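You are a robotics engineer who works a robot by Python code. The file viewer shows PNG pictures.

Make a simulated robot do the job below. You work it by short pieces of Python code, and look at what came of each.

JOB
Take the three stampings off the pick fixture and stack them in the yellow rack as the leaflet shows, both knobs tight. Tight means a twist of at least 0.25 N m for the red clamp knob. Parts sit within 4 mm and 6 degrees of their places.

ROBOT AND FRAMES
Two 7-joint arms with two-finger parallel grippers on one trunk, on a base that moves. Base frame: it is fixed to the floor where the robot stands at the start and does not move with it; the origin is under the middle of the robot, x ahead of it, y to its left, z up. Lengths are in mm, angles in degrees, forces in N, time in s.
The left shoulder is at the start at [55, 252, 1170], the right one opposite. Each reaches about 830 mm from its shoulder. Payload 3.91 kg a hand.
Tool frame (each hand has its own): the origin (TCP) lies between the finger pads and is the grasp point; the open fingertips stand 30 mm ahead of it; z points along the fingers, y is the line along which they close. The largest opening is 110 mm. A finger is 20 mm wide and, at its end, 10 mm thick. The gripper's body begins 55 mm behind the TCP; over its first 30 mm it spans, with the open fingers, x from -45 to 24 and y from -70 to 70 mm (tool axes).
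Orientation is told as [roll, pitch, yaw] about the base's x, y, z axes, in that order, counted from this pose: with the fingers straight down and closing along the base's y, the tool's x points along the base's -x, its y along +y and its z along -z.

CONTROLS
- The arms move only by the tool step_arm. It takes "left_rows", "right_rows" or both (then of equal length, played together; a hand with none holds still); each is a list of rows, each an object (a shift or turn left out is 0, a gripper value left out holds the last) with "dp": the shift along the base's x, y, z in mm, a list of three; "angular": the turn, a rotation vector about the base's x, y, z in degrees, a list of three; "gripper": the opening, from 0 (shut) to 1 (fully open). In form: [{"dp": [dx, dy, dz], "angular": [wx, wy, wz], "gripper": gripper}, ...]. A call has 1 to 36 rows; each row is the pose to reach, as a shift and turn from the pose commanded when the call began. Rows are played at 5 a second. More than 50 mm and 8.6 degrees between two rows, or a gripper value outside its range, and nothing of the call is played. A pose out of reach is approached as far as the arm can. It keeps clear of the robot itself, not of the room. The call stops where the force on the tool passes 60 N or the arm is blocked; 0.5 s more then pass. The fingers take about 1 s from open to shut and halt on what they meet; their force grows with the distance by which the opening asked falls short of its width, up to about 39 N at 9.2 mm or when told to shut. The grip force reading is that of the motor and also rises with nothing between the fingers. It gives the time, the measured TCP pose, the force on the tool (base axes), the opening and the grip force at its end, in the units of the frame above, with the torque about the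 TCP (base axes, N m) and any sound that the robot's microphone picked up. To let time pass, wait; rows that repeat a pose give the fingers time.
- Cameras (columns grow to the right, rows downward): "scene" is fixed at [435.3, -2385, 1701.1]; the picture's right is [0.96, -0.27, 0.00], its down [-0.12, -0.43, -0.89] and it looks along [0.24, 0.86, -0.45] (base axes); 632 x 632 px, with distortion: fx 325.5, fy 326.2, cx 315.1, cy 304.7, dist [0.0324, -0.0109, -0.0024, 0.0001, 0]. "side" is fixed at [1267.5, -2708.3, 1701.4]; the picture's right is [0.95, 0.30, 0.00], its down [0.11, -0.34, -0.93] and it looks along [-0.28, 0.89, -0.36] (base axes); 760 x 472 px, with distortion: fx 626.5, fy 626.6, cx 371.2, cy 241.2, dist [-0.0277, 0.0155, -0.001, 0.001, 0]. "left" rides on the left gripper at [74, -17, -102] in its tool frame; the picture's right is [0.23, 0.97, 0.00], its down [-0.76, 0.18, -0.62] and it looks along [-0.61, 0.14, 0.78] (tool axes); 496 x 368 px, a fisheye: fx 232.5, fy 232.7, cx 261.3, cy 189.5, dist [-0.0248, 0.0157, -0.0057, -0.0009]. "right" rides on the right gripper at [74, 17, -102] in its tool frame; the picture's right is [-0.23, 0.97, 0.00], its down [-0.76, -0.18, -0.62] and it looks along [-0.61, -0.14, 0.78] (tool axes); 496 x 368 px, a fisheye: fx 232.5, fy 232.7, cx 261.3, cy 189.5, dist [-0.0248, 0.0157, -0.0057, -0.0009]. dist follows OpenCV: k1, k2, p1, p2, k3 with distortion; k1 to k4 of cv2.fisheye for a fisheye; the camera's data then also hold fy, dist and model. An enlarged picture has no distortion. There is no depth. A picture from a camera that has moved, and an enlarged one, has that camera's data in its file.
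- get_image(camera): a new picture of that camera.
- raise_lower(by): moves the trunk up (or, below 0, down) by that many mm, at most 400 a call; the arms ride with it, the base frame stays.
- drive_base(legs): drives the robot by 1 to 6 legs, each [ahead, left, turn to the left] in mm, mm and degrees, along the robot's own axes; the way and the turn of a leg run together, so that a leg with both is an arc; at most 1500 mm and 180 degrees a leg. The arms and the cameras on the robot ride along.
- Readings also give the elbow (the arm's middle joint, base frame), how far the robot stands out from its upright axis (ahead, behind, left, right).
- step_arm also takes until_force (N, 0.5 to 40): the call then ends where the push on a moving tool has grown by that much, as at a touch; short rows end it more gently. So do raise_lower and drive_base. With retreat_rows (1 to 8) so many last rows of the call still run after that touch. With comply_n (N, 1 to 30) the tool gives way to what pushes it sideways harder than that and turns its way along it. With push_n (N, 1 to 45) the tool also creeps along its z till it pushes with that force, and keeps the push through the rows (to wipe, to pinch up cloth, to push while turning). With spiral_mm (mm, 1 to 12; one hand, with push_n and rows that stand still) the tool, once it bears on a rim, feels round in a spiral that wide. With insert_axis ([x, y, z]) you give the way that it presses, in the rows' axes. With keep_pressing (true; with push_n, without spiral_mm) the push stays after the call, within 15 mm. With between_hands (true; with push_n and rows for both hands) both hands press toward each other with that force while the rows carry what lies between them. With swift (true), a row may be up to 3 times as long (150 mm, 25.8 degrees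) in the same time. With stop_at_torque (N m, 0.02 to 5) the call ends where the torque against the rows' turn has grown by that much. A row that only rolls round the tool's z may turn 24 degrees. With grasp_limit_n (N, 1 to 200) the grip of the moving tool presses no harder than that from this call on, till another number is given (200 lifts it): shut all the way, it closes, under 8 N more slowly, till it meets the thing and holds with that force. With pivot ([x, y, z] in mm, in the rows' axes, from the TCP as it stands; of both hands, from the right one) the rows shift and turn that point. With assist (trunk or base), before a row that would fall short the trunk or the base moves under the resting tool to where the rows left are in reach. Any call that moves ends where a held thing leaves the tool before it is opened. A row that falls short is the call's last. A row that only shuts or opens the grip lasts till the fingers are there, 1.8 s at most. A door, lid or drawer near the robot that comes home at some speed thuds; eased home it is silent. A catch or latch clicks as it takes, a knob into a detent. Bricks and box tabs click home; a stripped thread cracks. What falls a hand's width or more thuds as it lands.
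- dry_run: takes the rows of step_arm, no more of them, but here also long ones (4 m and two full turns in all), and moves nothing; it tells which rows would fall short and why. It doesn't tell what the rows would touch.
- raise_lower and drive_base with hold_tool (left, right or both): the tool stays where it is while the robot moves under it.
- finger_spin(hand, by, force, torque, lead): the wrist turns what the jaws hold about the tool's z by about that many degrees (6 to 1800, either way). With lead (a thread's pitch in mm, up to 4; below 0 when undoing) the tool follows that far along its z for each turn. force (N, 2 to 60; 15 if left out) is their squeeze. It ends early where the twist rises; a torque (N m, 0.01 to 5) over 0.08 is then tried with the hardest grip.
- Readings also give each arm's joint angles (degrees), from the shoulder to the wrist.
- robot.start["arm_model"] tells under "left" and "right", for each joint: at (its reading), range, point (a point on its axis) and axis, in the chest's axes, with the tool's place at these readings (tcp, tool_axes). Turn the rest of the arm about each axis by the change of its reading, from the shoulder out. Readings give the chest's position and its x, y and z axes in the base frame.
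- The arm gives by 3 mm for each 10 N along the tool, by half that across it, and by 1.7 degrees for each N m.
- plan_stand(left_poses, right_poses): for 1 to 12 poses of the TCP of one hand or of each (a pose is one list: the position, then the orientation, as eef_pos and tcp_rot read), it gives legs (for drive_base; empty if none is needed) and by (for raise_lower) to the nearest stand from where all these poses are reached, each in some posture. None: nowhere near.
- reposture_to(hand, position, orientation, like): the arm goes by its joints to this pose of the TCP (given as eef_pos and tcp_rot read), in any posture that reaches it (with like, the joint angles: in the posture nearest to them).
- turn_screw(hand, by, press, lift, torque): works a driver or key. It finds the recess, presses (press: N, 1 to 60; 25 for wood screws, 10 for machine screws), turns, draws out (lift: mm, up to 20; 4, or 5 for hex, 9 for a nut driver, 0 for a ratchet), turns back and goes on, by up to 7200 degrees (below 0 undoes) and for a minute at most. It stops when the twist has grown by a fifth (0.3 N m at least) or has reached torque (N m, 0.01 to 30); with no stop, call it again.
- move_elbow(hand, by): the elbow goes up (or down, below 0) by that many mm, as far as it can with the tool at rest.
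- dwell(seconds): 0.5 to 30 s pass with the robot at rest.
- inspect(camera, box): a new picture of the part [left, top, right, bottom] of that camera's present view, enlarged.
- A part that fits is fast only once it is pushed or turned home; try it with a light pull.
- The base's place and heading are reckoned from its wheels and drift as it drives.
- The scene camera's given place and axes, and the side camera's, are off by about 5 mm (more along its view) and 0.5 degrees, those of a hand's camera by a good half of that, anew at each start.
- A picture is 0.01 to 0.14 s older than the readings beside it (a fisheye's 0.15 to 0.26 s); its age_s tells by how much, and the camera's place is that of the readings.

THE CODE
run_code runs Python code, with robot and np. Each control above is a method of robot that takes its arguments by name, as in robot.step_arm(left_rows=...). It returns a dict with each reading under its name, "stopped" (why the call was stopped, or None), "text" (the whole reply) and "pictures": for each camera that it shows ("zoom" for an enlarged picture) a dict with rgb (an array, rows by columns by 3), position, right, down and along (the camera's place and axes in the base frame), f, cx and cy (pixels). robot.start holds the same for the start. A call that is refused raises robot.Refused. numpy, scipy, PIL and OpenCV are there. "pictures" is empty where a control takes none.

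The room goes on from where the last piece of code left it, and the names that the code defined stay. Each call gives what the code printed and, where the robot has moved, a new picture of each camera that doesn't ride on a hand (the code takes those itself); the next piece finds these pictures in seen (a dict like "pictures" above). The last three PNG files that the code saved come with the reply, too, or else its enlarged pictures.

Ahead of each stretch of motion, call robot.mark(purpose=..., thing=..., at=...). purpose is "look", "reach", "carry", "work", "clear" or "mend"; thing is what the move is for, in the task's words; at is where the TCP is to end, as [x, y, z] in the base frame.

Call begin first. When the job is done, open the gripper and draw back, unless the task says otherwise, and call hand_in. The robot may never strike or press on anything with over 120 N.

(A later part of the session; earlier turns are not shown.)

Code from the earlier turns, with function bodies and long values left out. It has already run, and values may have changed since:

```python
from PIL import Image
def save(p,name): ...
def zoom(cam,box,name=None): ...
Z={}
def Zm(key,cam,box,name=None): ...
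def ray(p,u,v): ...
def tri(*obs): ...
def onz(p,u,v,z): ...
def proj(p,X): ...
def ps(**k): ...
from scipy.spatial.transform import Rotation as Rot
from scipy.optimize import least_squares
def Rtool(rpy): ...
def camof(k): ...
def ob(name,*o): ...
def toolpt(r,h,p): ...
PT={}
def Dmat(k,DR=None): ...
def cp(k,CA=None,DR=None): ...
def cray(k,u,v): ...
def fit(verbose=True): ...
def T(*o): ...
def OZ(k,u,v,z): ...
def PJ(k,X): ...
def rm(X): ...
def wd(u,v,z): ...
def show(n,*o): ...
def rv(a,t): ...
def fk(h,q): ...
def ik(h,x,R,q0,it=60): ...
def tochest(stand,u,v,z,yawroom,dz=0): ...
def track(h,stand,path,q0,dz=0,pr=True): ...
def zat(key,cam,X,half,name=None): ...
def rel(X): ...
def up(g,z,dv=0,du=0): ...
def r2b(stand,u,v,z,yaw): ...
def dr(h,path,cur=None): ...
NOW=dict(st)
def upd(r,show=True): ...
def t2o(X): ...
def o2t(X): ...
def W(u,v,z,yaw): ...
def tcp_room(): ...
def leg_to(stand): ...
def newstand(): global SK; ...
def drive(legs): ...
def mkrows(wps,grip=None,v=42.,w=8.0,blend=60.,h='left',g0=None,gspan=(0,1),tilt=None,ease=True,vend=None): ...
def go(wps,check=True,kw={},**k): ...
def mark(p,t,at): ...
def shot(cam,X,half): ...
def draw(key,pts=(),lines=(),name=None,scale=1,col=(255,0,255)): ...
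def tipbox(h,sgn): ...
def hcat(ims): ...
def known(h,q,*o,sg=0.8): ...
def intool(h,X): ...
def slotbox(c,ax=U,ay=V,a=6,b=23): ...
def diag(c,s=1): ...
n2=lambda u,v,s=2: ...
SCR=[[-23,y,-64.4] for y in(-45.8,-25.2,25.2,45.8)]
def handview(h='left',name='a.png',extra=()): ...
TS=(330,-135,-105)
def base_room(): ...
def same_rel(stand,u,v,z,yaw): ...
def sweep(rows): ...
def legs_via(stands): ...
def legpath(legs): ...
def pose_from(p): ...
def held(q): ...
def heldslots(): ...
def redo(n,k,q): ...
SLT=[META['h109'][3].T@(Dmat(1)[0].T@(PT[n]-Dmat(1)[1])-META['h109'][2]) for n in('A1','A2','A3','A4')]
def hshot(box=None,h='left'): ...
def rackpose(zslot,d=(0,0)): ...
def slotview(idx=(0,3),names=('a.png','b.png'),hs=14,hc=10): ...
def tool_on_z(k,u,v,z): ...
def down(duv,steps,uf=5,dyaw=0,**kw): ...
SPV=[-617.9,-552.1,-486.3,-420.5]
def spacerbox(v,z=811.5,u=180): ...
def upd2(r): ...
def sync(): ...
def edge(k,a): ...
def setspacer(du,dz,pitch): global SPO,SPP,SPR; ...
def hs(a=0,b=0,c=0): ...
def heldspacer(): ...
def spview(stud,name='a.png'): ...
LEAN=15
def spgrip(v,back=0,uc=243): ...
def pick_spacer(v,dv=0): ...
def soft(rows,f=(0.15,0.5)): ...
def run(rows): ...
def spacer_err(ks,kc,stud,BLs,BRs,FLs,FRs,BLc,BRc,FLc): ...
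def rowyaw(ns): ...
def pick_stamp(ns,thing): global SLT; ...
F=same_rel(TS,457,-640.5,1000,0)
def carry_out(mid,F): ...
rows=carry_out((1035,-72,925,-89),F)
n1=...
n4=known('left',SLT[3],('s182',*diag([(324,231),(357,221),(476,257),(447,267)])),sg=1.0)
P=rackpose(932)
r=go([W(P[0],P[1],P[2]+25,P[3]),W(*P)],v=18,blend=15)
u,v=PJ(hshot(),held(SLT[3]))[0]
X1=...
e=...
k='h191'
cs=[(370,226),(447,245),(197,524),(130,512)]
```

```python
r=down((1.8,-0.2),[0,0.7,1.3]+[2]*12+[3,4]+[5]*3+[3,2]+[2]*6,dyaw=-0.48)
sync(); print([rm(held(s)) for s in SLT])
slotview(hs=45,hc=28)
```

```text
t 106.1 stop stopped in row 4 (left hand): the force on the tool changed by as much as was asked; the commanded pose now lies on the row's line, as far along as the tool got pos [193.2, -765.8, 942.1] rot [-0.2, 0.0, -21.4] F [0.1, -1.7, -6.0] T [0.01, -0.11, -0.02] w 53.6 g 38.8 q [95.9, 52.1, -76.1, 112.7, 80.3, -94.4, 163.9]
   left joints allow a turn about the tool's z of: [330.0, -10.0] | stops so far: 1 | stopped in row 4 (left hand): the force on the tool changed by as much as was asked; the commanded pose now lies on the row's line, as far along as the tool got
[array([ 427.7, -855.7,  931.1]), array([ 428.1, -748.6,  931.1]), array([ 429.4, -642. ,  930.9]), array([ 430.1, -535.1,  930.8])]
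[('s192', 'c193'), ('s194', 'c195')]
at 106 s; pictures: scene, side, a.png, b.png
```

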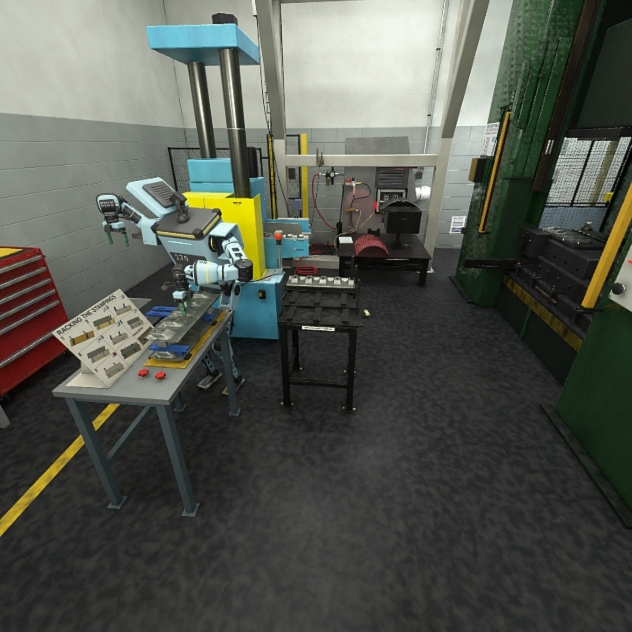

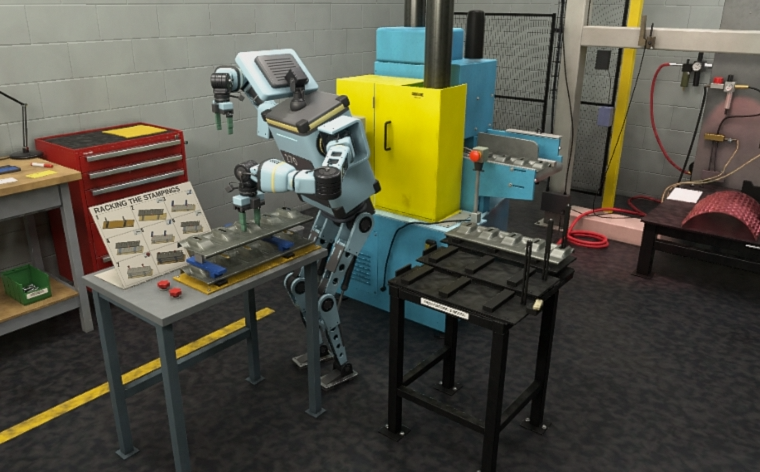

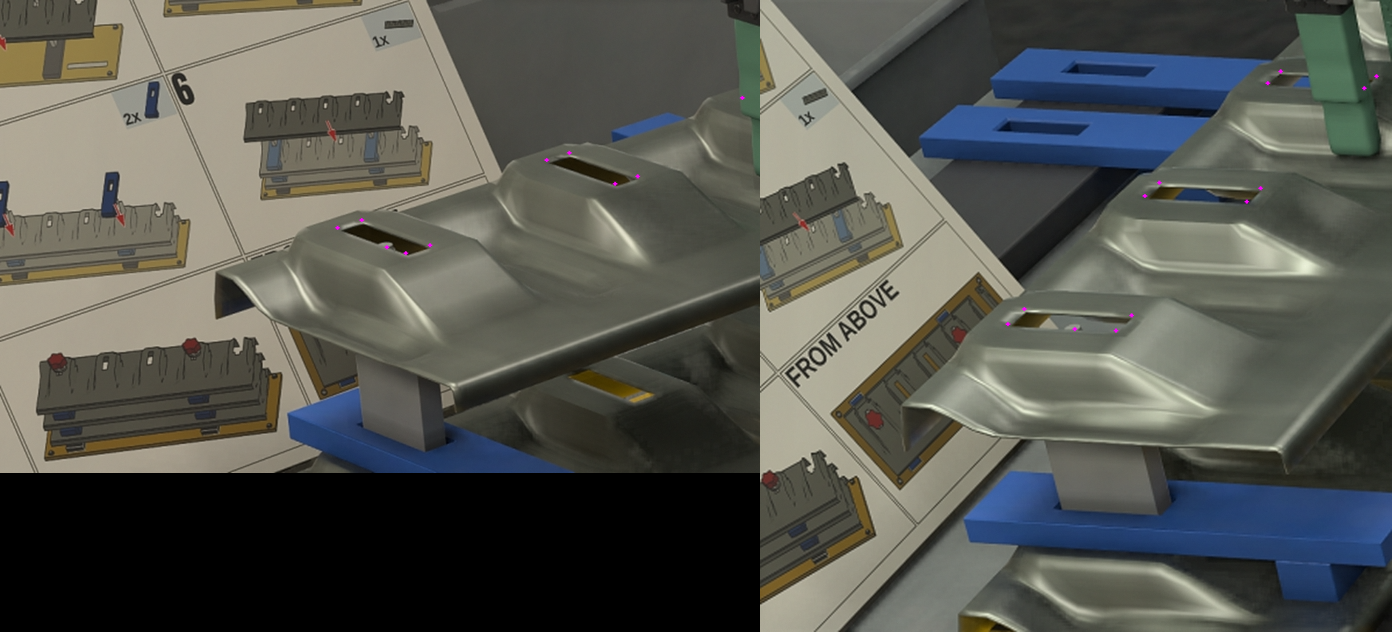

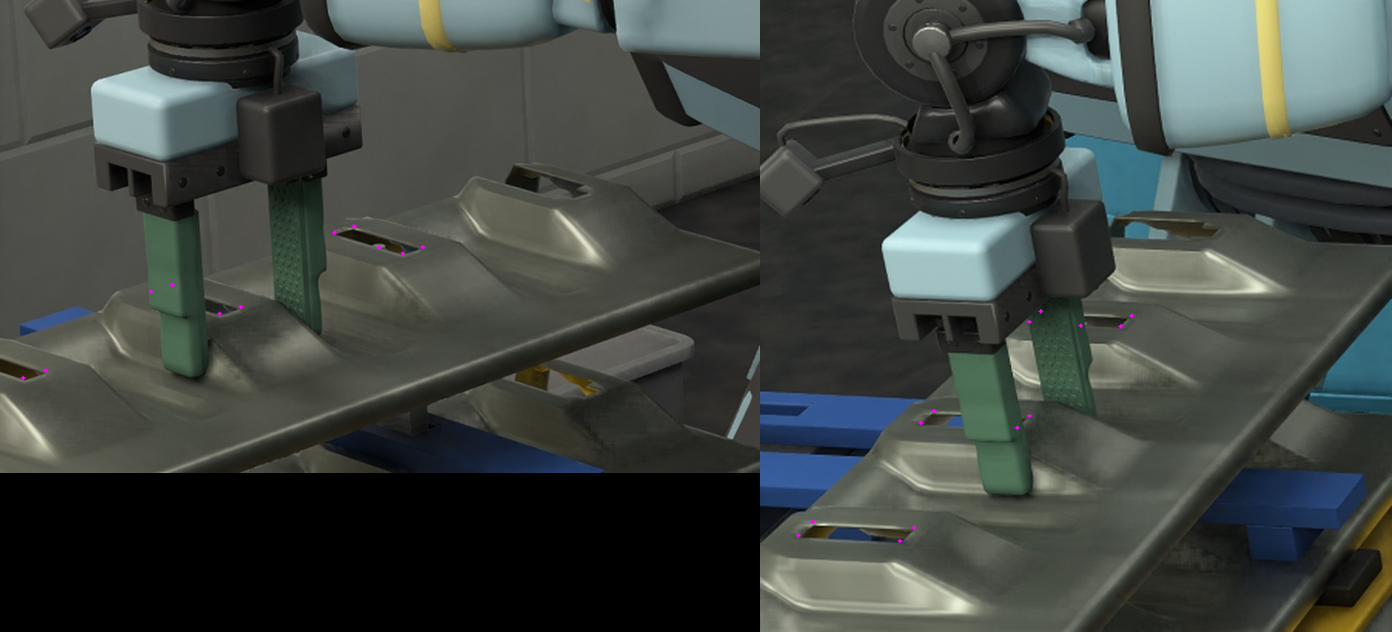

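```python
slotview()
u,v=PJ(hshot(),held(SLT[3]))[0]; k=hshot([int(u-45),int(v-45),int(u+45),int(v+45)]); draw(k,name='c.png',scale=1.5); print(k)
```

```text
[('s196', 'c197'), ('s198', 'c199')]
h201
at 106 s; pictures: a.png, b.png, c.png
```

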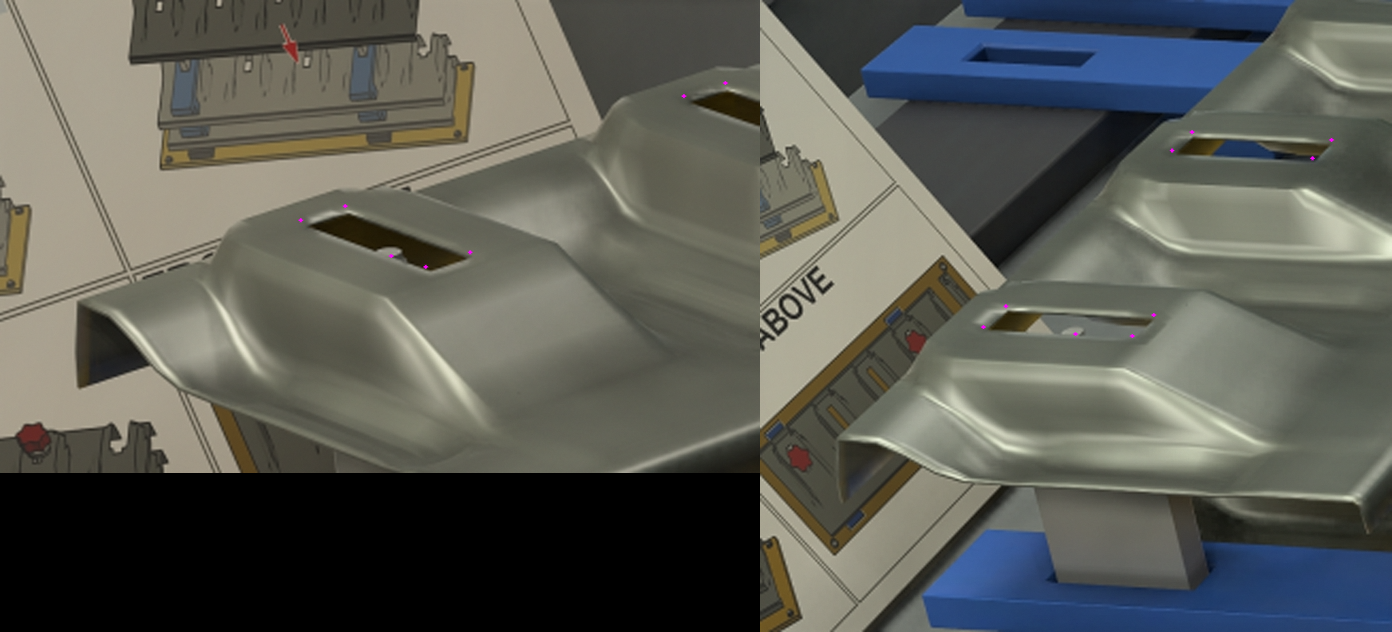

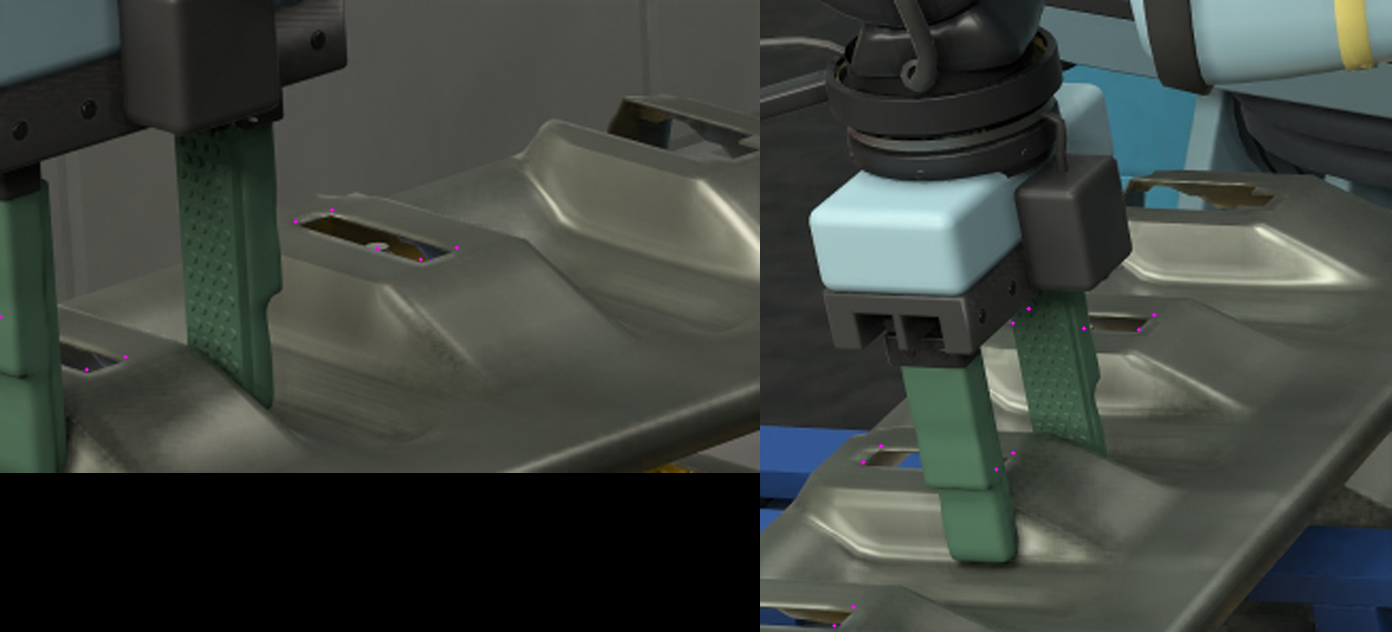

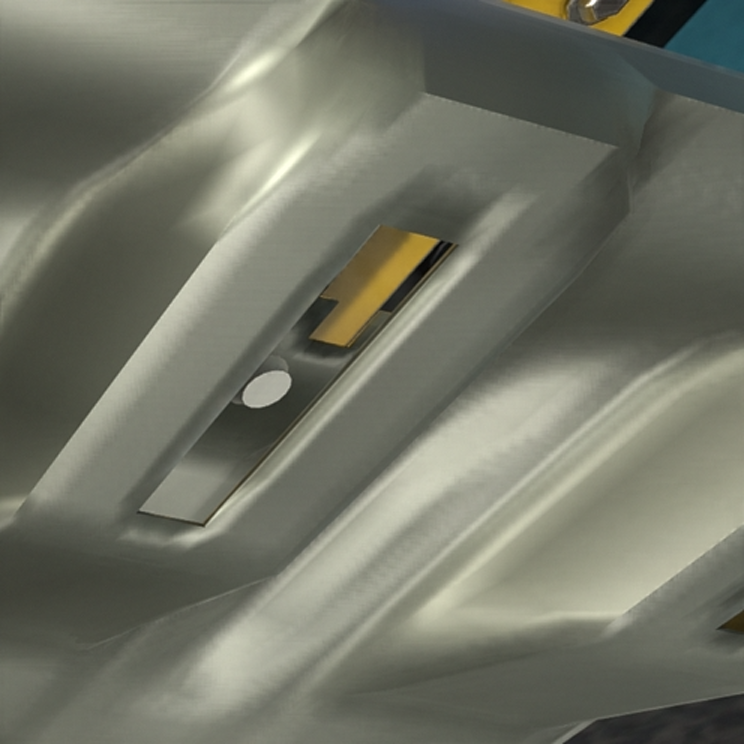

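```python
X1,e=T(('s196',*diag([(308,225),(346,211),(468,257),(430,271)])),('c197',*diag([(227,333),(246,312),(394,317),(377,340)]))); print('slot1',rm(X1),e)
print('stud1',rm(T(('s196',388,251.5),('c197',313,331))[0]))
print('slot4 front',rm(T(('s198',438,259),('c199',386,326))[0]))
for a,b,q in [((20,130),(222,316),SCR[0]),((88,109),(252,288),SCR[1])]:
    X,e=T(('s198',*a),('c199',*b)); print('screw',rm(X),rm(held(q)),e)
k='h201'; cs=[(379,225),(457,245),(205,525),(137,513)]
for z in(12,13): print([tool_on_z(k,*n2(*c,1.5),z) for c in cs])
print([tool_on_z(k,*n2(266,388,1.5),z) for z in (14,15,16)])
# same landmarks on stamping A at its good hover, for comparison (front-left corner of the sheet)
print('A',rm(T(('s123',59,313),('c124',79,441))[0]),'B',rm(T(('s196',78,301),('c197',78,438))[0]),'B before',rm(T(('s186',61,301),('c187',81,444))[0]))
```

```text
slot1 [ 426.2 -854.2  928.9] [0.2, 0.2]
stud1 [ 428.4 -855.8  927.7]
slot4 front [ 452.7 -535.3  929.2]
screw [ 479.7 -685.6 1006.1] [ 480.3 -688.8 1006.8] [0.1, 0.1]
screw [ 479.9 -665.2 1006.2] [ 480.5 -668.2 1006.7] [0.0, 0.0]
[array([ 51.9, 100.7,  12. ]), array([ 51.9, 111.9,  12. ]), array([  6.6, 112.3,  12. ]), array([  6.3, 100.9,  12. ])]
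[array([ 51.7, 101.8,  13. ]), array([ 51.8, 113. ,  13. ]), array([  6. , 113.4,  13. ]), array([  5.7, 102. ,  13. ])]
[array([ 28.4, 106.1,  14. ]), array([ 28. , 107.1,  15. ]), array([ 27.6, 108.2,  16. ])]
A [ 386.7 -910.   920.8] B [ 385.5 -908.4  920.9] B before [ 387.  -909.8  919.9]
at 106 s; pictures: none, as the robot has not moved
```

```python
r=down((0.6,-0.4),[0.5,1,1.5]+[2]*11+[3,4]+[5]*3+[3,2]+[2]*6,dyaw=0.12)
sync(); print([rm(held(s)) for s in SLT])
slotview(hs=45,hc=28)
```

```text
t 111.7 stop stopped in row 25 (left hand): the force on the tool changed by as much as was asked; the commanded pose now lies on the row's line, as far along as the tool got pos [195.2, -767.0, 887.3] rot [-0.1, 0.1, -21.6] F [0.3, -0.1, -5.4] T [0.1, -0.08, 0.02] w 53.6 g 38.8 q [90.1, 51.5, -78.2, 110.4, 74.5, -89.0, 162.5]
   left joints allow a turn about the tool's z of: [330.0, -10.0] | stops so far: 1 | stopped in row 25 (left hand): the force on the tool changed by as much as was asked; the commanded pose now lies on the row's line, as far along as the tool got
[array([ 429.7, -855.3,  875.8]), array([ 430.3, -748.2,  875.8]), array([ 431.9, -641.6,  875.7]), array([ 432.8, -534.7,  875.6])]
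[('s202', 'c203'), ('s204', 'c205')]
at 112 s; pictures: scene, side, a.png, b.png
```

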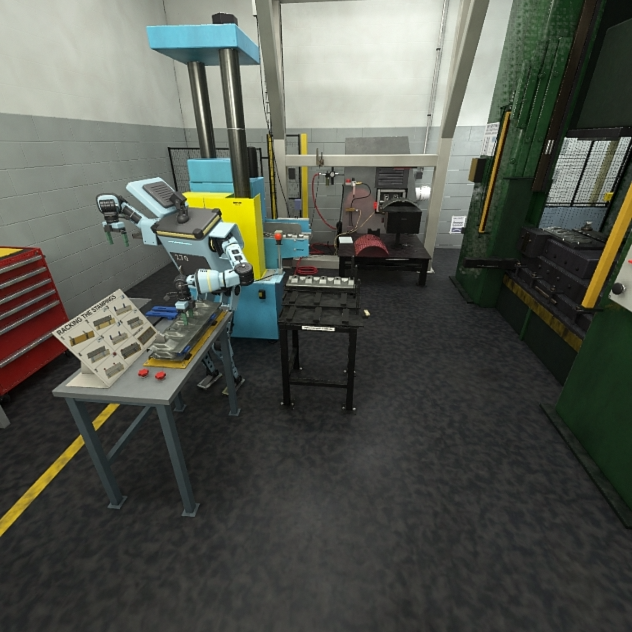

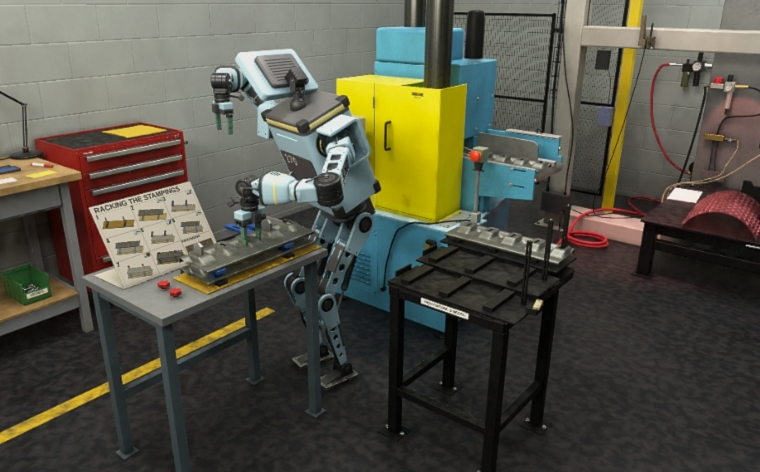

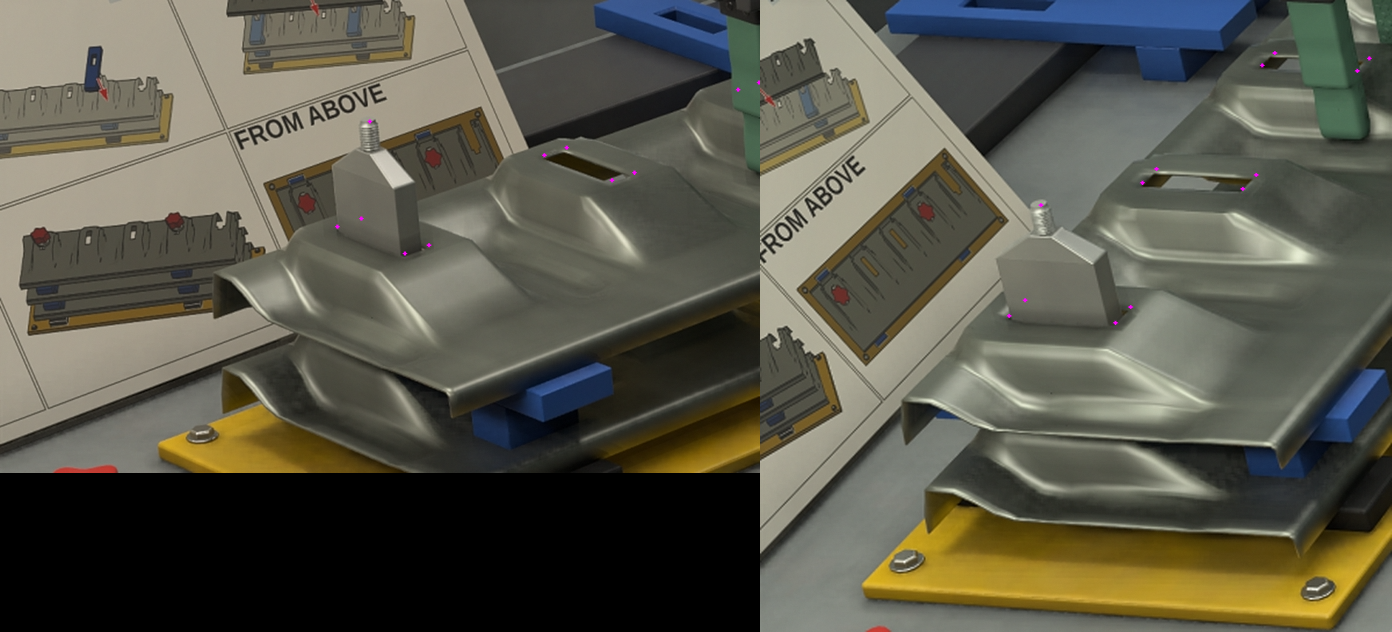

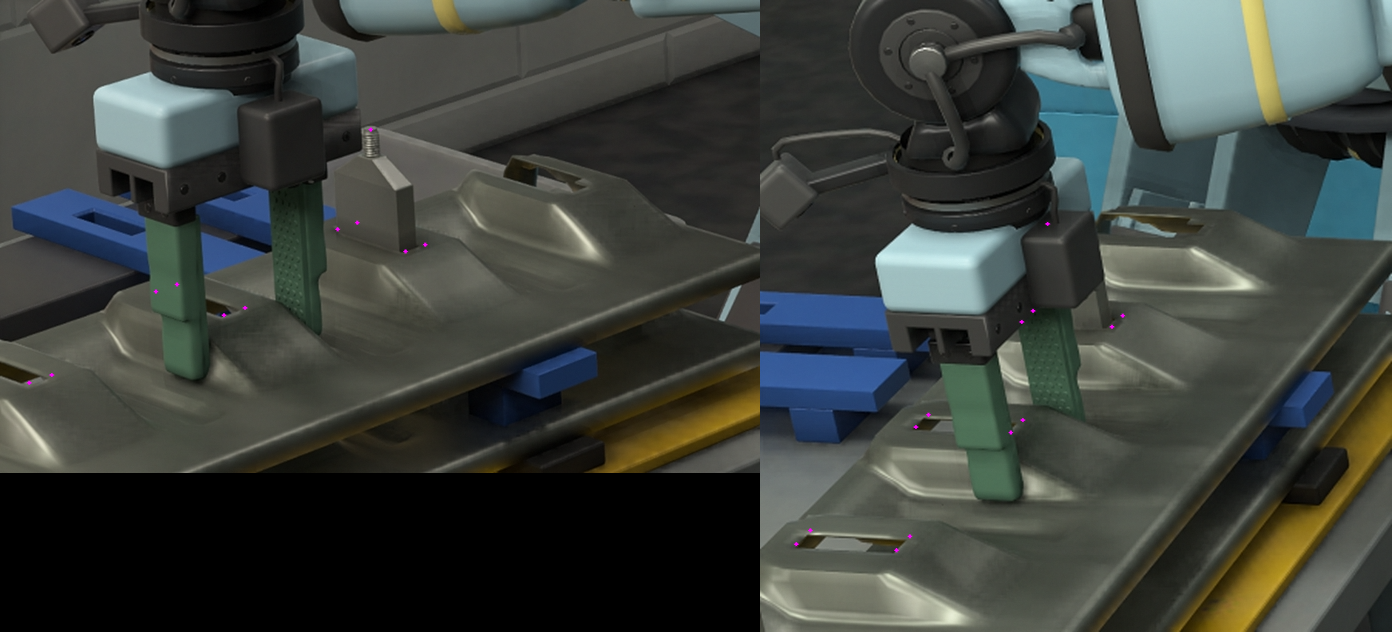

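```python
mark('clear','second stamping',W(457,-640,935,0))
r=upd(robot.step_arm(left_rows=[{'dp':[0,0,-1.5]},{'dp':[0,0,-2],'gripper':0.56},{'dp':[0,0,-2],'gripper':0.64}]))
mark('reach','third spacer',W(*spgrip(SPV[2])))
p,yw=tcp_room()
r=go([W(p[0],p[1],940,yw),W(360,-620,955,-80),W(285,-520,930,-165),W(*spgrip(SPV[2],72)),W(*spgrip(SPV[2],38))],grip=50/110,g0=0.64,gspan=(0.25,0.8),tilt=(0,-LEAN),blend=[22,40,30,14],w=8.2)
sync(); print(tcp_room(),spgrip(SPV[2],38))
k=hshot([120,0,400,260]); print(k); draw(k,lines=sum([spacerbox(v) for v in SPV[2:]],[])+[tipbox('left',1),tipbox('left',-1)],name='a.png',scale=2)
handview(name='b.png')
X=wd(460,-690,850); ks=(shot('side',X,80),shot('scene',X,42)); print(ks); Image.fromarray(hcat([draw(k) for k in ks])).save('c.png')
```

```text
t 113.0 stop None pos [193.3, -766.1, 884.6] rot [-0.2, 0.1, -21.6] F [0.8, 0.2, 0.5] T [-0.01, -0.03, 0.0] w 71.0 g 0.1 q [89.9, 51.4, -78.2, 110.4, 74.3, -88.8, 162.6]
   left joints allow a turn about the tool's z of: [330.0, -10.0] | stops so far: 1
26 rows
t 118.6 stop None pos [62.3, -547.3, 859.0] rot [0.2, -15.0, 159.1] F [-0.1, 0.2, 0.5] T [0.0, -0.02, -0.02] w 50.4 g 0.0 q [93.8, 25.8, -95.5, 120.1, 62.3, -73.0, 22.3]
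   left joints allow a turn about the tool's z of: [230.0, -190.0] | stops so far: 1
(array([ 258. , -485. ,  858.9]), np.float64(-179.85233498545688)) (np.float64(257.2350474806386), -486.3, np.float64(859.3259204458988), -180)
h206
('s207', 'c208')
('s209', 'c210')
at 119 s; pictures: scene, side, a.png, b.png, c.png
```

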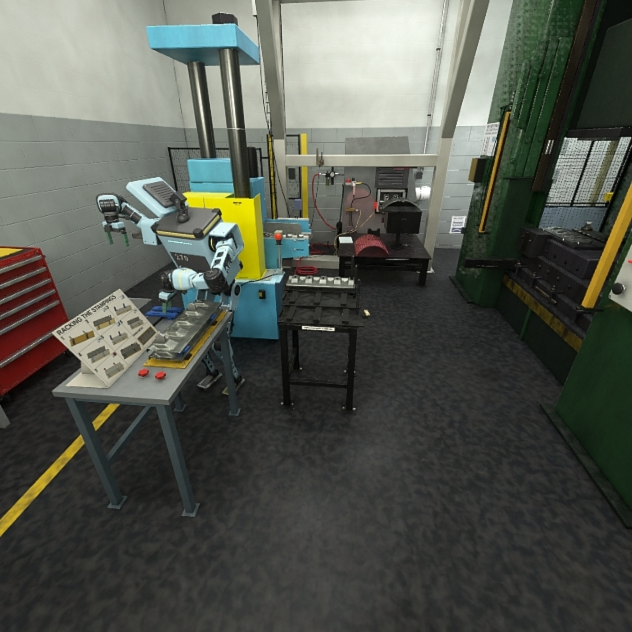

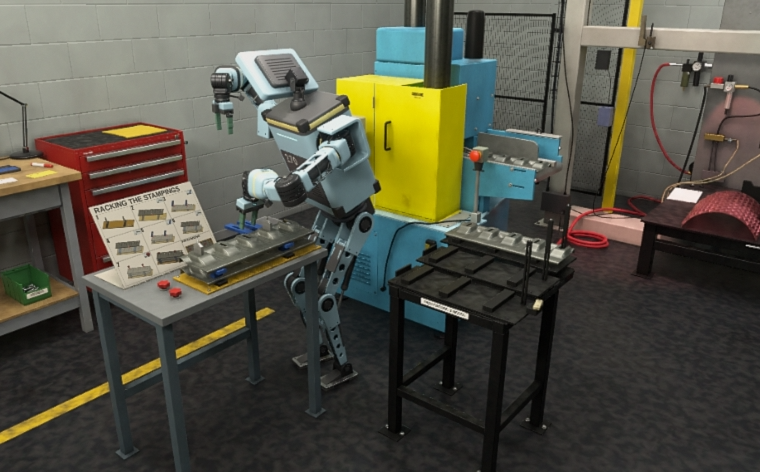

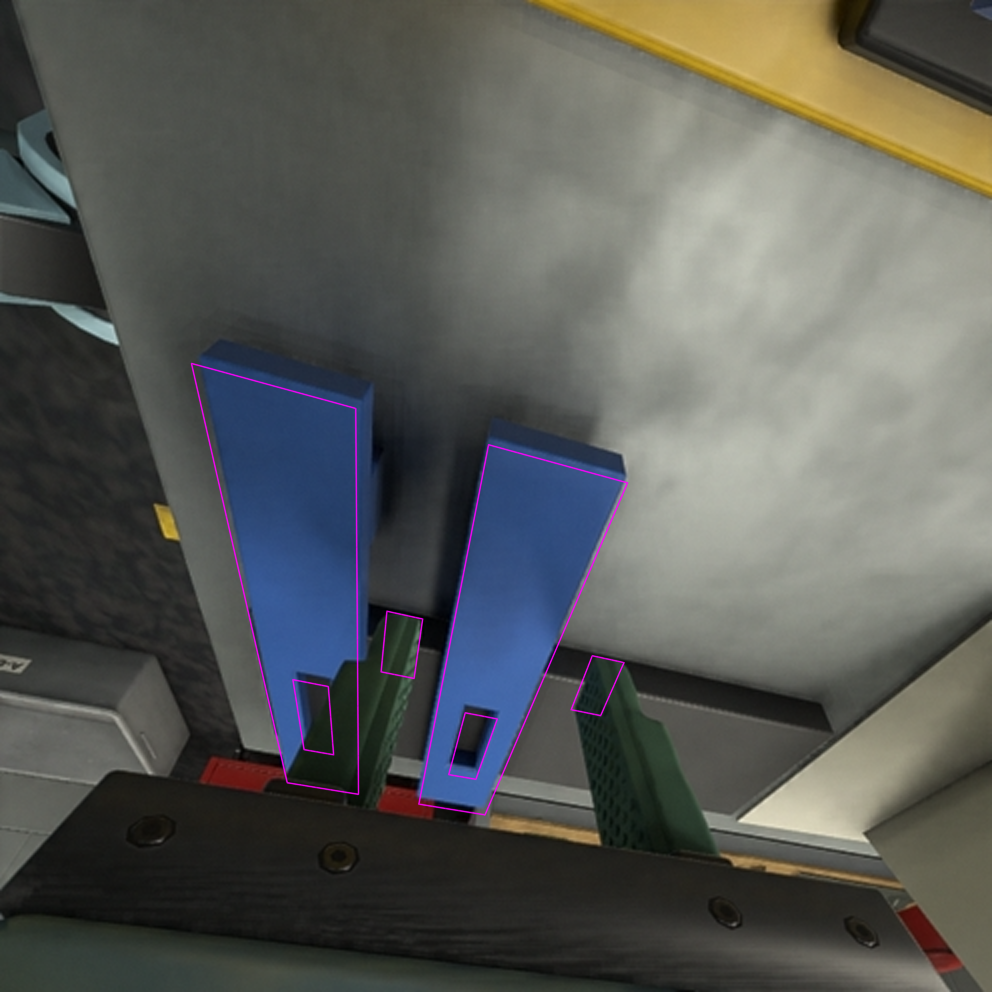

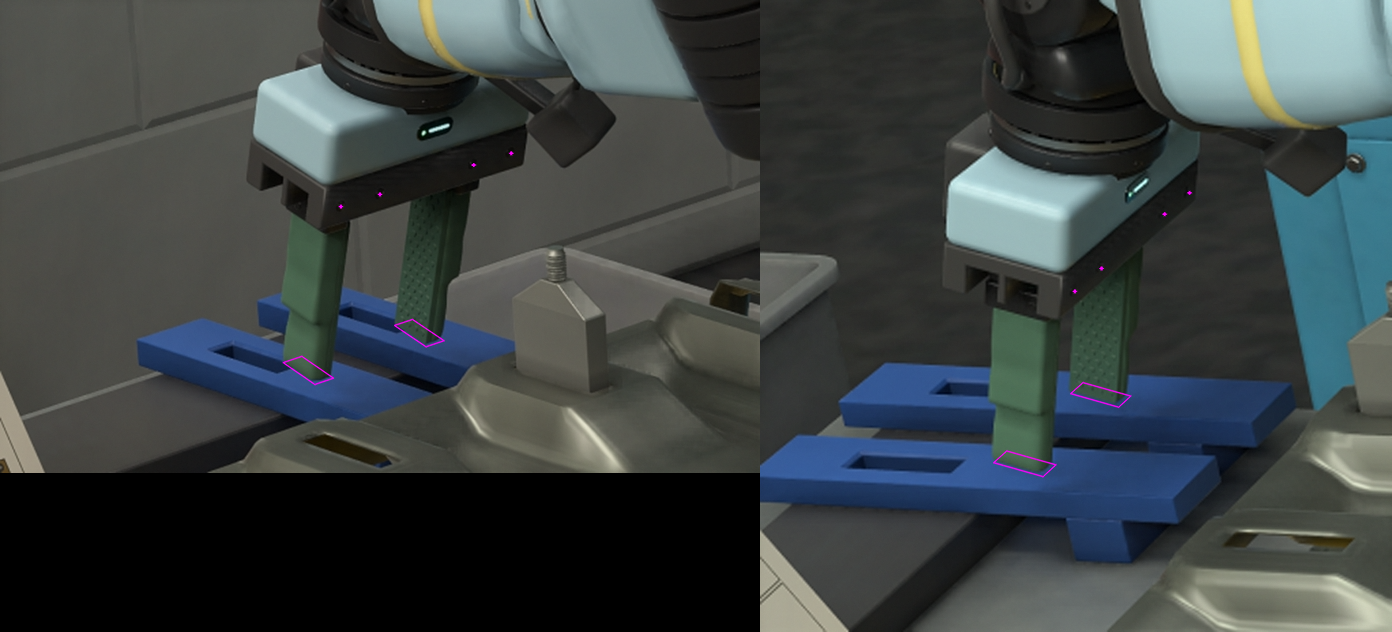

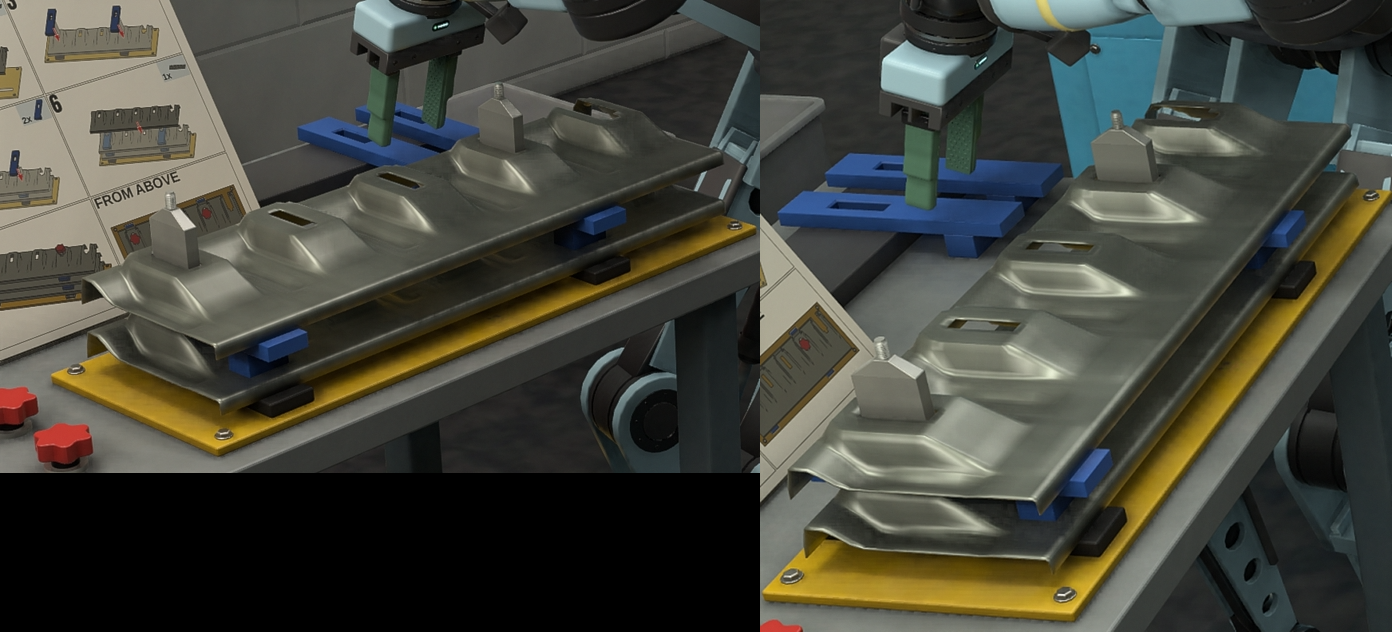

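```python
S1=rm(PT['stud1']); S2=rm(PT['stud2'])
if pick_spacer(SPV[2],0):
    p,yw=tcp_room(); uu=S1[0]-SPO[0]
    mark('carry','third spacer',W(uu,S1[1],898,-180))
    r=run(soft(mkrows([W(p[0]+3,p[1],885,-180),W(330,-600,965,-180),W(uu,-760,980,-180),W(uu,S1[1],976,-180),W(uu,S1[1],943-SPO[2],-180)],blend=[20,60,50,10],v=38,tilt=(0,SPP))))
    sync(); print(tcp_room(),rm(hs())); spview('stud1')
```

```text
5 rows
t 120.6 stop None pos [52.7, -544.9, 821.7] rot [0.2, -15.0, 158.8] F [0.3, 1.0, -0.1] T [-0.01, 0.01, 0.03] w 50.4 g 0.1 q [91.0, 23.5, -98.3, 115.0, 58.9, -69.6, 20.9]
   left joints allow a turn about the tool's z of: [230.0, -210.0] | stops so far: 1
t 121.5 stop None pos [52.7, -544.7, 821.8] rot [-0.1, -15.1, 158.8] F [0.0, 0.0, -0.2] T [-0.01, -0.01, 0.01] w 35.2 g 38.7 q [90.9, 23.6, -98.1, 115.0, 59.2, -69.5, 20.6]
   left joints allow a turn about the tool's z of: [230.0, -210.0] | stops so far: 1
[ 247.5 -485.7  822.3] 179.7522588377268
[-67.5   0.  -10.1] -15.10705673769919
19 rows
t 125.8 stop None pos [151.7, -978.6, 955.7] rot [0.0, -15.1, 159.4] F [-0.7, -0.3, -1.3] T [0.02, 0.01, 0.0] w 35.2 g 38.7 q [105.3, 37.1, -79.9, 50.6, 95.2, -83.2, -62.2]
   left joints allow a turn about the tool's z of: [110.0, -230.0] | stops so far: 1
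(array([ 495.3, -856.1,  955.1]), np.float64(-179.69102302909386)) [ 427.7 -856.5  945. ]
('s211', 'c212')
at 126 s; pictures: scene, side, a.png
```

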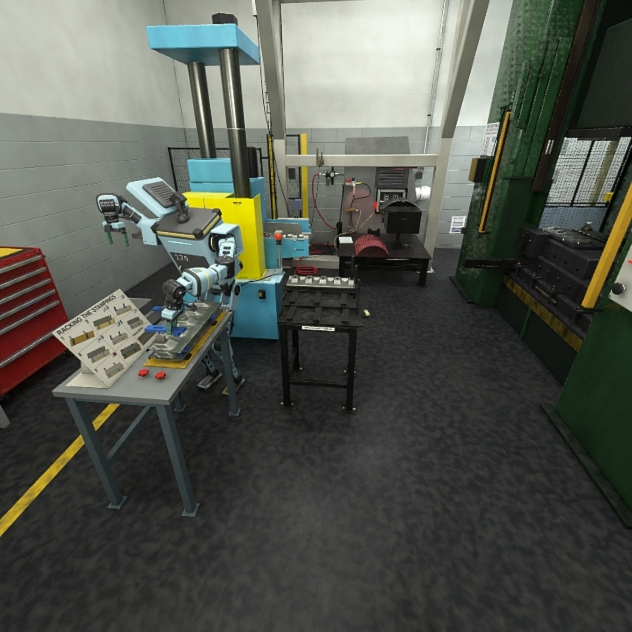

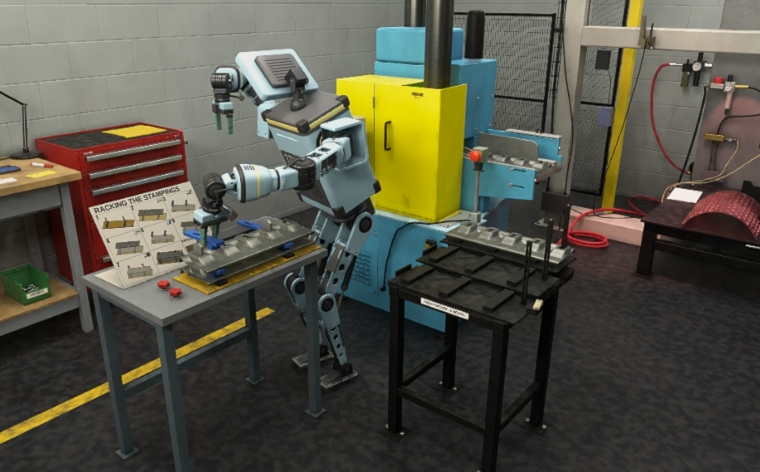

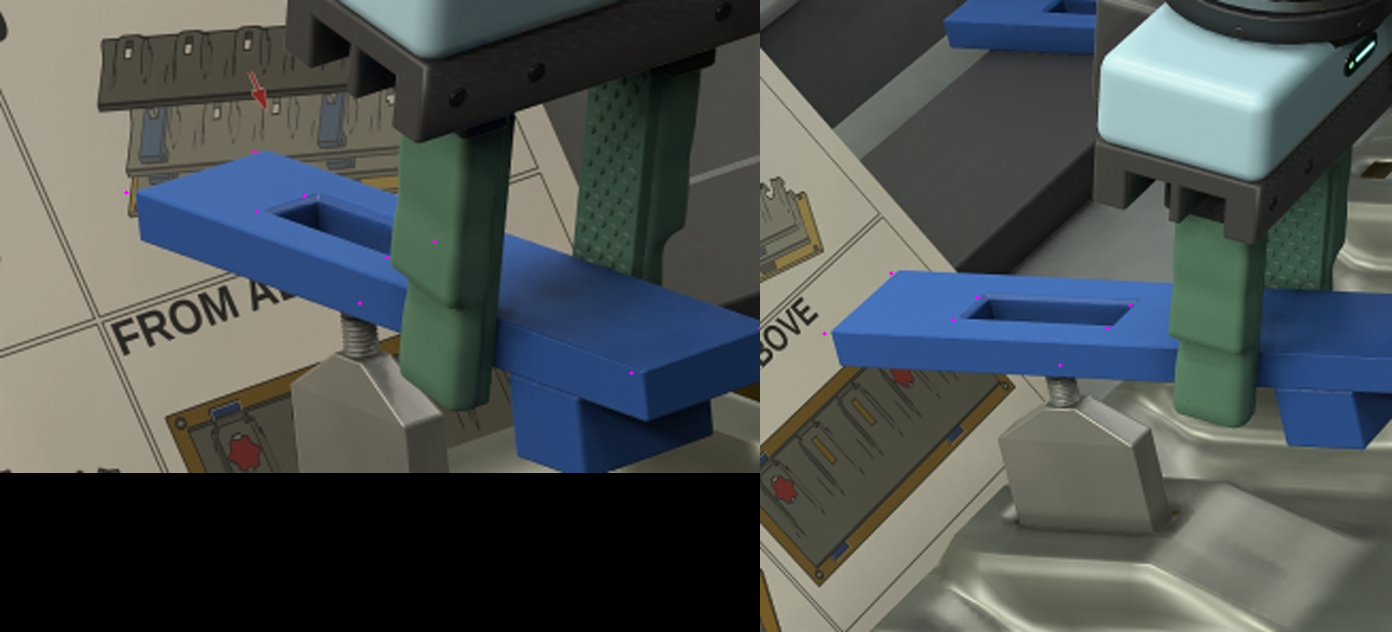

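```python
from scipy.ndimage import map_coordinates, gaussian_filter
def edgefit(keys,model,x0,sig,rng=(10,5,3),name=None):
    "model(x)-> list of (A,B,keyindex set) true-frame segments"
    ims={k:[gaussian_filter(Z[k]['rgb'][:,:,c].astype(float),0.8) for c in range(3)] for k in keys}; cams={k:cp(k) for k in keys}
    x=np.array(x0,float)
    def samples(x,k,j):
        out=[]
        for A,B,js in model(x):
            if j not in js: continue
            P=np.linspace(A,B,10); uv=proj(cams[k],P); d=uv[-1]-uv[0]; n=np.array([-d[1],d[0]])/np.linalg.norm(d); out.append((uv,np.tile(n,(10,1))))
        return np.concatenate([o[0] for o in out]),np.concatenate([o[1] for o in out])
    for R in rng:
        tg={}
        for j,k in enumerate(keys):
            uv,n=samples(x,k,j); s=np.arange(-R,R+.01,.25); P=uv[:,None]+n[:,None]*s[None,:,None]
            g=sum((map_coordinates(im,[P[...,1]+n[:,1:2]*.5,P[...,0]+n[:,0:1]*.5],order=1)-map_coordinates(im,[P[...,1]-n[:,1:2]*.5,P[...,0]-n[:,0:1]*.5],order=1))**2 for im in ims[k])
            H,Wd=ims[k][0].shape; ok=(uv[:,0]>R+2)&(uv[:,0]<Wd-R-2)&(uv[:,1]>R+2)&(uv[:,1]<H-R-2)
            tg[k]=(uv+n*s[g.argmax(1)][:,None],n,ok)
        def res(x): return np.concatenate([(((samples(x,k,j)[0]-tg[k][0])*tg[k][1]).sum(1))[tg[k][2]] for j,k in enumerate(keys)]+[(x-x0)/np.array(sig)])
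        s=least_squares(res,x,loss='cauchy',f_scale=0.7); x=s.x
    print('rms px',round(float(np.median(np.abs(s.fun))),2))
    if name: Image.fromarray(hcat([draw(k,lines=[[A,B] for A,B,js in model(x) if j in js]) for j,k in enumerate(keys)])).save(name)
    return x
def spmodel(x):
    u,v,z,yaw,pit,w=x; R=Rot.from_euler('yz',[pit,yaw],degrees=True).as_matrix(); f=lambda a,b,c: wd(*(np.array([u,v,z])+R@np.array([a,b*w,c])))
    b,e,t=-56.5,122.5,-12
    return [(f(b,-.9,0),f(b,.9,0),(0,1)),(f(b+2,1,0),f(-10,1,0),(0,1)),(f(b+2,-1,t),f(-28,-1,t),(0,1)),(f(b,-1,-1.5),f(b,-1,t+1.5),(0,1)),(f(b+2,-1,0),f(30,-1,0),(0,1)),
            (f(85,-1,0),f(e-2,-1,0),(0,1)),(f(103,-1,t),f(e-2,-1,t),(0,1)),(f(e,-.9,t),f(e,.9,t),(0,)),(f(e,-.9,0),f(e,.9,0),(0,)),(f(100,1,0),f(e-2,1,0),(0,1))]
def spfit(ks,name='a.png'):
    c=rm(hs()); x=edgefit(ks,spmodel,[*c,0,0,17.5],[5,5,5,1,.5,.3],rng=(14,8,4,3),name=name); print(np.round(x,2).tolist()); return x
x=edgefit(('s211','c212'),spmodel,[430.5,-855.5,945,0,0,17.5],[5,5,5,1,.5,.3],rng=(12,8,4,3),name='a.png'); print(np.round(x,2).tolist())
for ks,x0 in((('s156','c157'),[427.8,-856.8,943]),(('s165','c166'),[427.9,-534.5,941.9]),(('s169','c170'),[427.2,-532.6,912.6])):
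    print(ks,np.round(edgefit(ks,spmodel,[*x0,0,0,17.5],[5,5,5,1,.5,.3],rng=(8,4,3)),2).tolist())
def postmodel(x):
    u,v,zs,a,b=x; f=lambda i,j,z: wd(u+i*a,v+j*b,z)
    return [(f(-1,-1,zs-3),f(-1,-1,zs-22),(0,1)),(f(1,-1,zs-3),f(1,-1,zs-22),(0,1)),(f(1,1,zs-3),f(1,1,zs-22),(0,1))]
for ks,x0 in((('s211','c212'),[428.3,-855.3]),(('s165','c166'),[428.7,-533.8])):
    print('post',np.round(edgefit(ks,postmodel,[*x0,903,21,5.5],[3,3,.1,1,1],rng=(8,4,3),name='b.png'),2).tolist())
```

```text
rms px 0.49
[428.69, -854.46, 945.13, 0.43, -0.13, 17.71]
rms px 0.29
('s156', 'c157') [427.09, -856.47, 943.34, 1.06, 0.03, 17.82]
rms px 0.46
('s165', 'c166') [426.93, -533.93, 942.19, 0.34, 0.08, 17.8]
rms px 0.48
('s169', 'c170') [427.62, -532.93, 913.39, 0.03, 0.12, 17.83]
rms px 0.25
post [427.72, -855.55, 903.0, 20.93, 5.2]
rms px 0.23
post [429.05, -534.35, 903.0, 20.95, 5.29]
at 126 s; pictures: a.png, b.png
```

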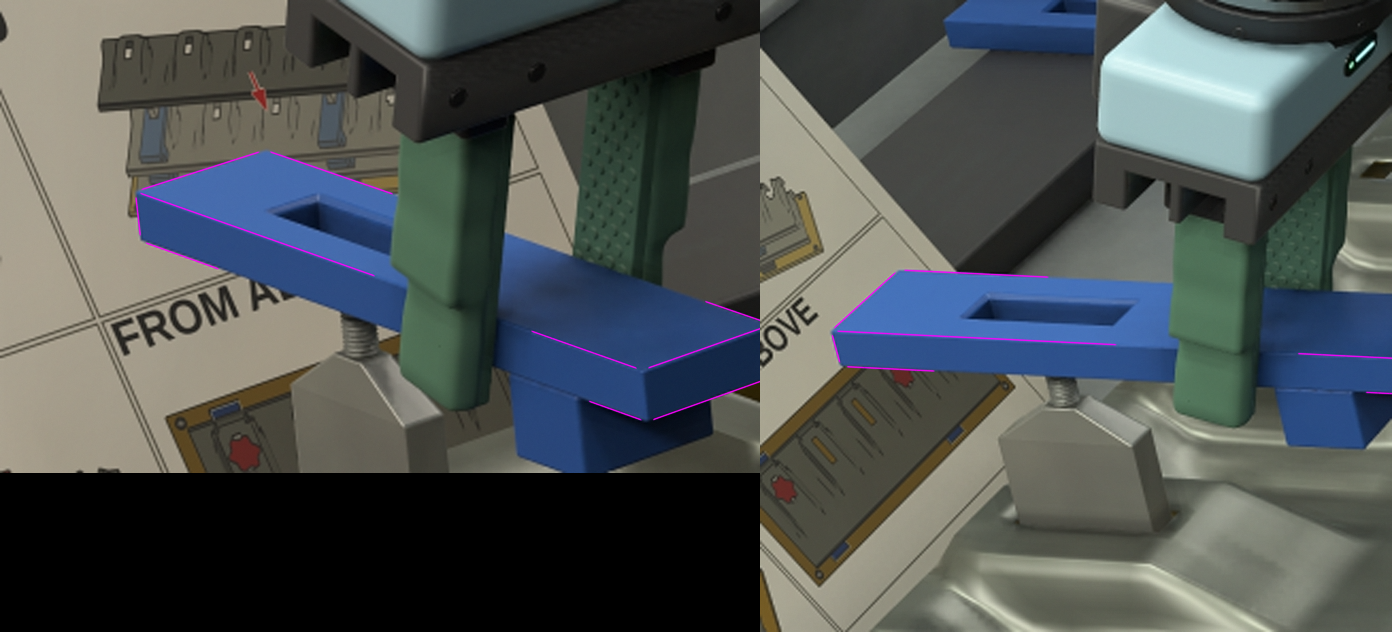

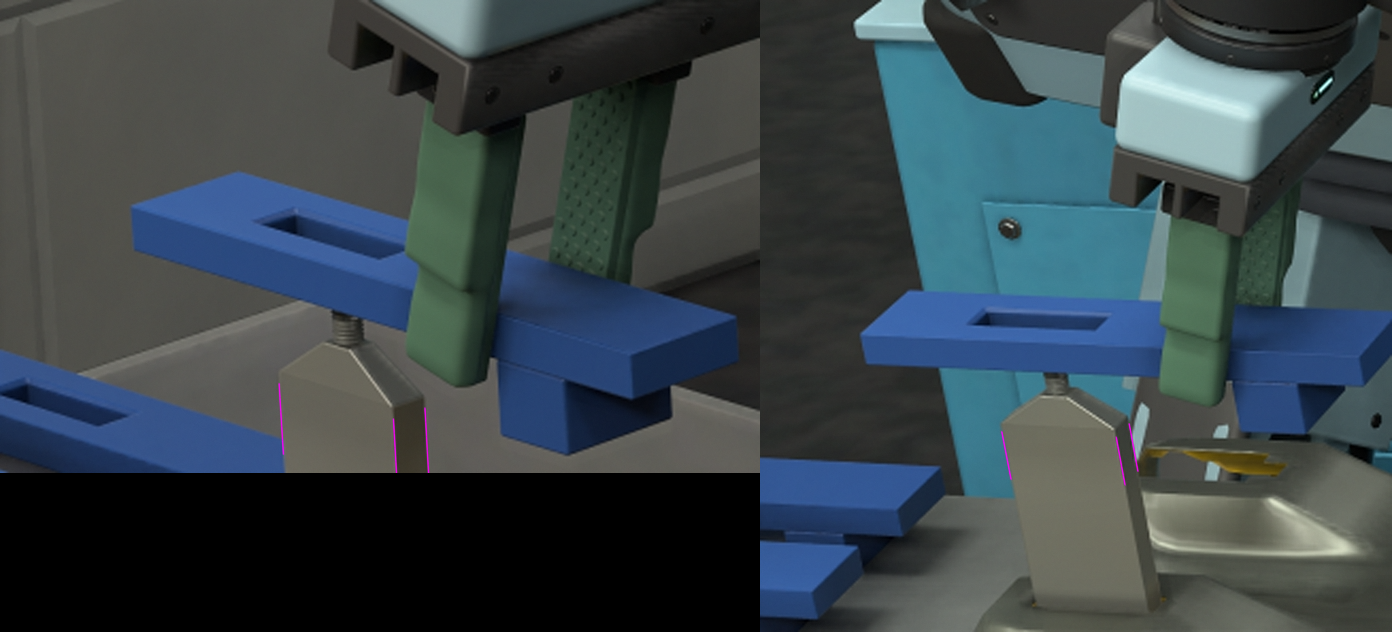

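```python
P1=np.array([427.7,-855.55]); P2=np.array([429.05,-534.35])
r=down((-0.9,-1.45),[1,3]+[4]*2+[3]*7+[4]+[5]*3+[3,2]+[2]*5,uf=4,dyaw=-0.35)
sync(); print(tcp_room(),rm(hs()))
X=hs(30); ks=(shot('side',X,40),shot('scene',X,24)); print(ks); Image.fromarray(hcat([draw(k) for k in ks])).save('a.png')
```

```text
t 130.4 stop stopped in row 21 (left hand): the force on the tool changed by as much as was asked; the commanded pose now lies on the row's line, as far along as the tool got pos [149.7, -979.6, 897.1] rot [-0.1, -15.2, 158.9] F [-1.1, -0.2, 0.4] T [0.03, 0.02, -0.03] w 35.2 g 38.8 q [100.7, 34.8, -81.2, 45.7, 95.6, -77.9, -66.5]
   left joints allow a turn about the tool's z of: [100.0, -240.0] | stops so far: 1 | stopped in row 21 (left hand): the force on the tool changed by as much as was asked; the commanded pose now lies on the row's line, as far along as the tool got
(array([ 494.4, -858.3,  896.9]), np.float64(179.81113733275697)) [ 426.8 -858.1  886.9]
('s213', 'c214')
at 130 s; pictures: scene, side, a.png
```

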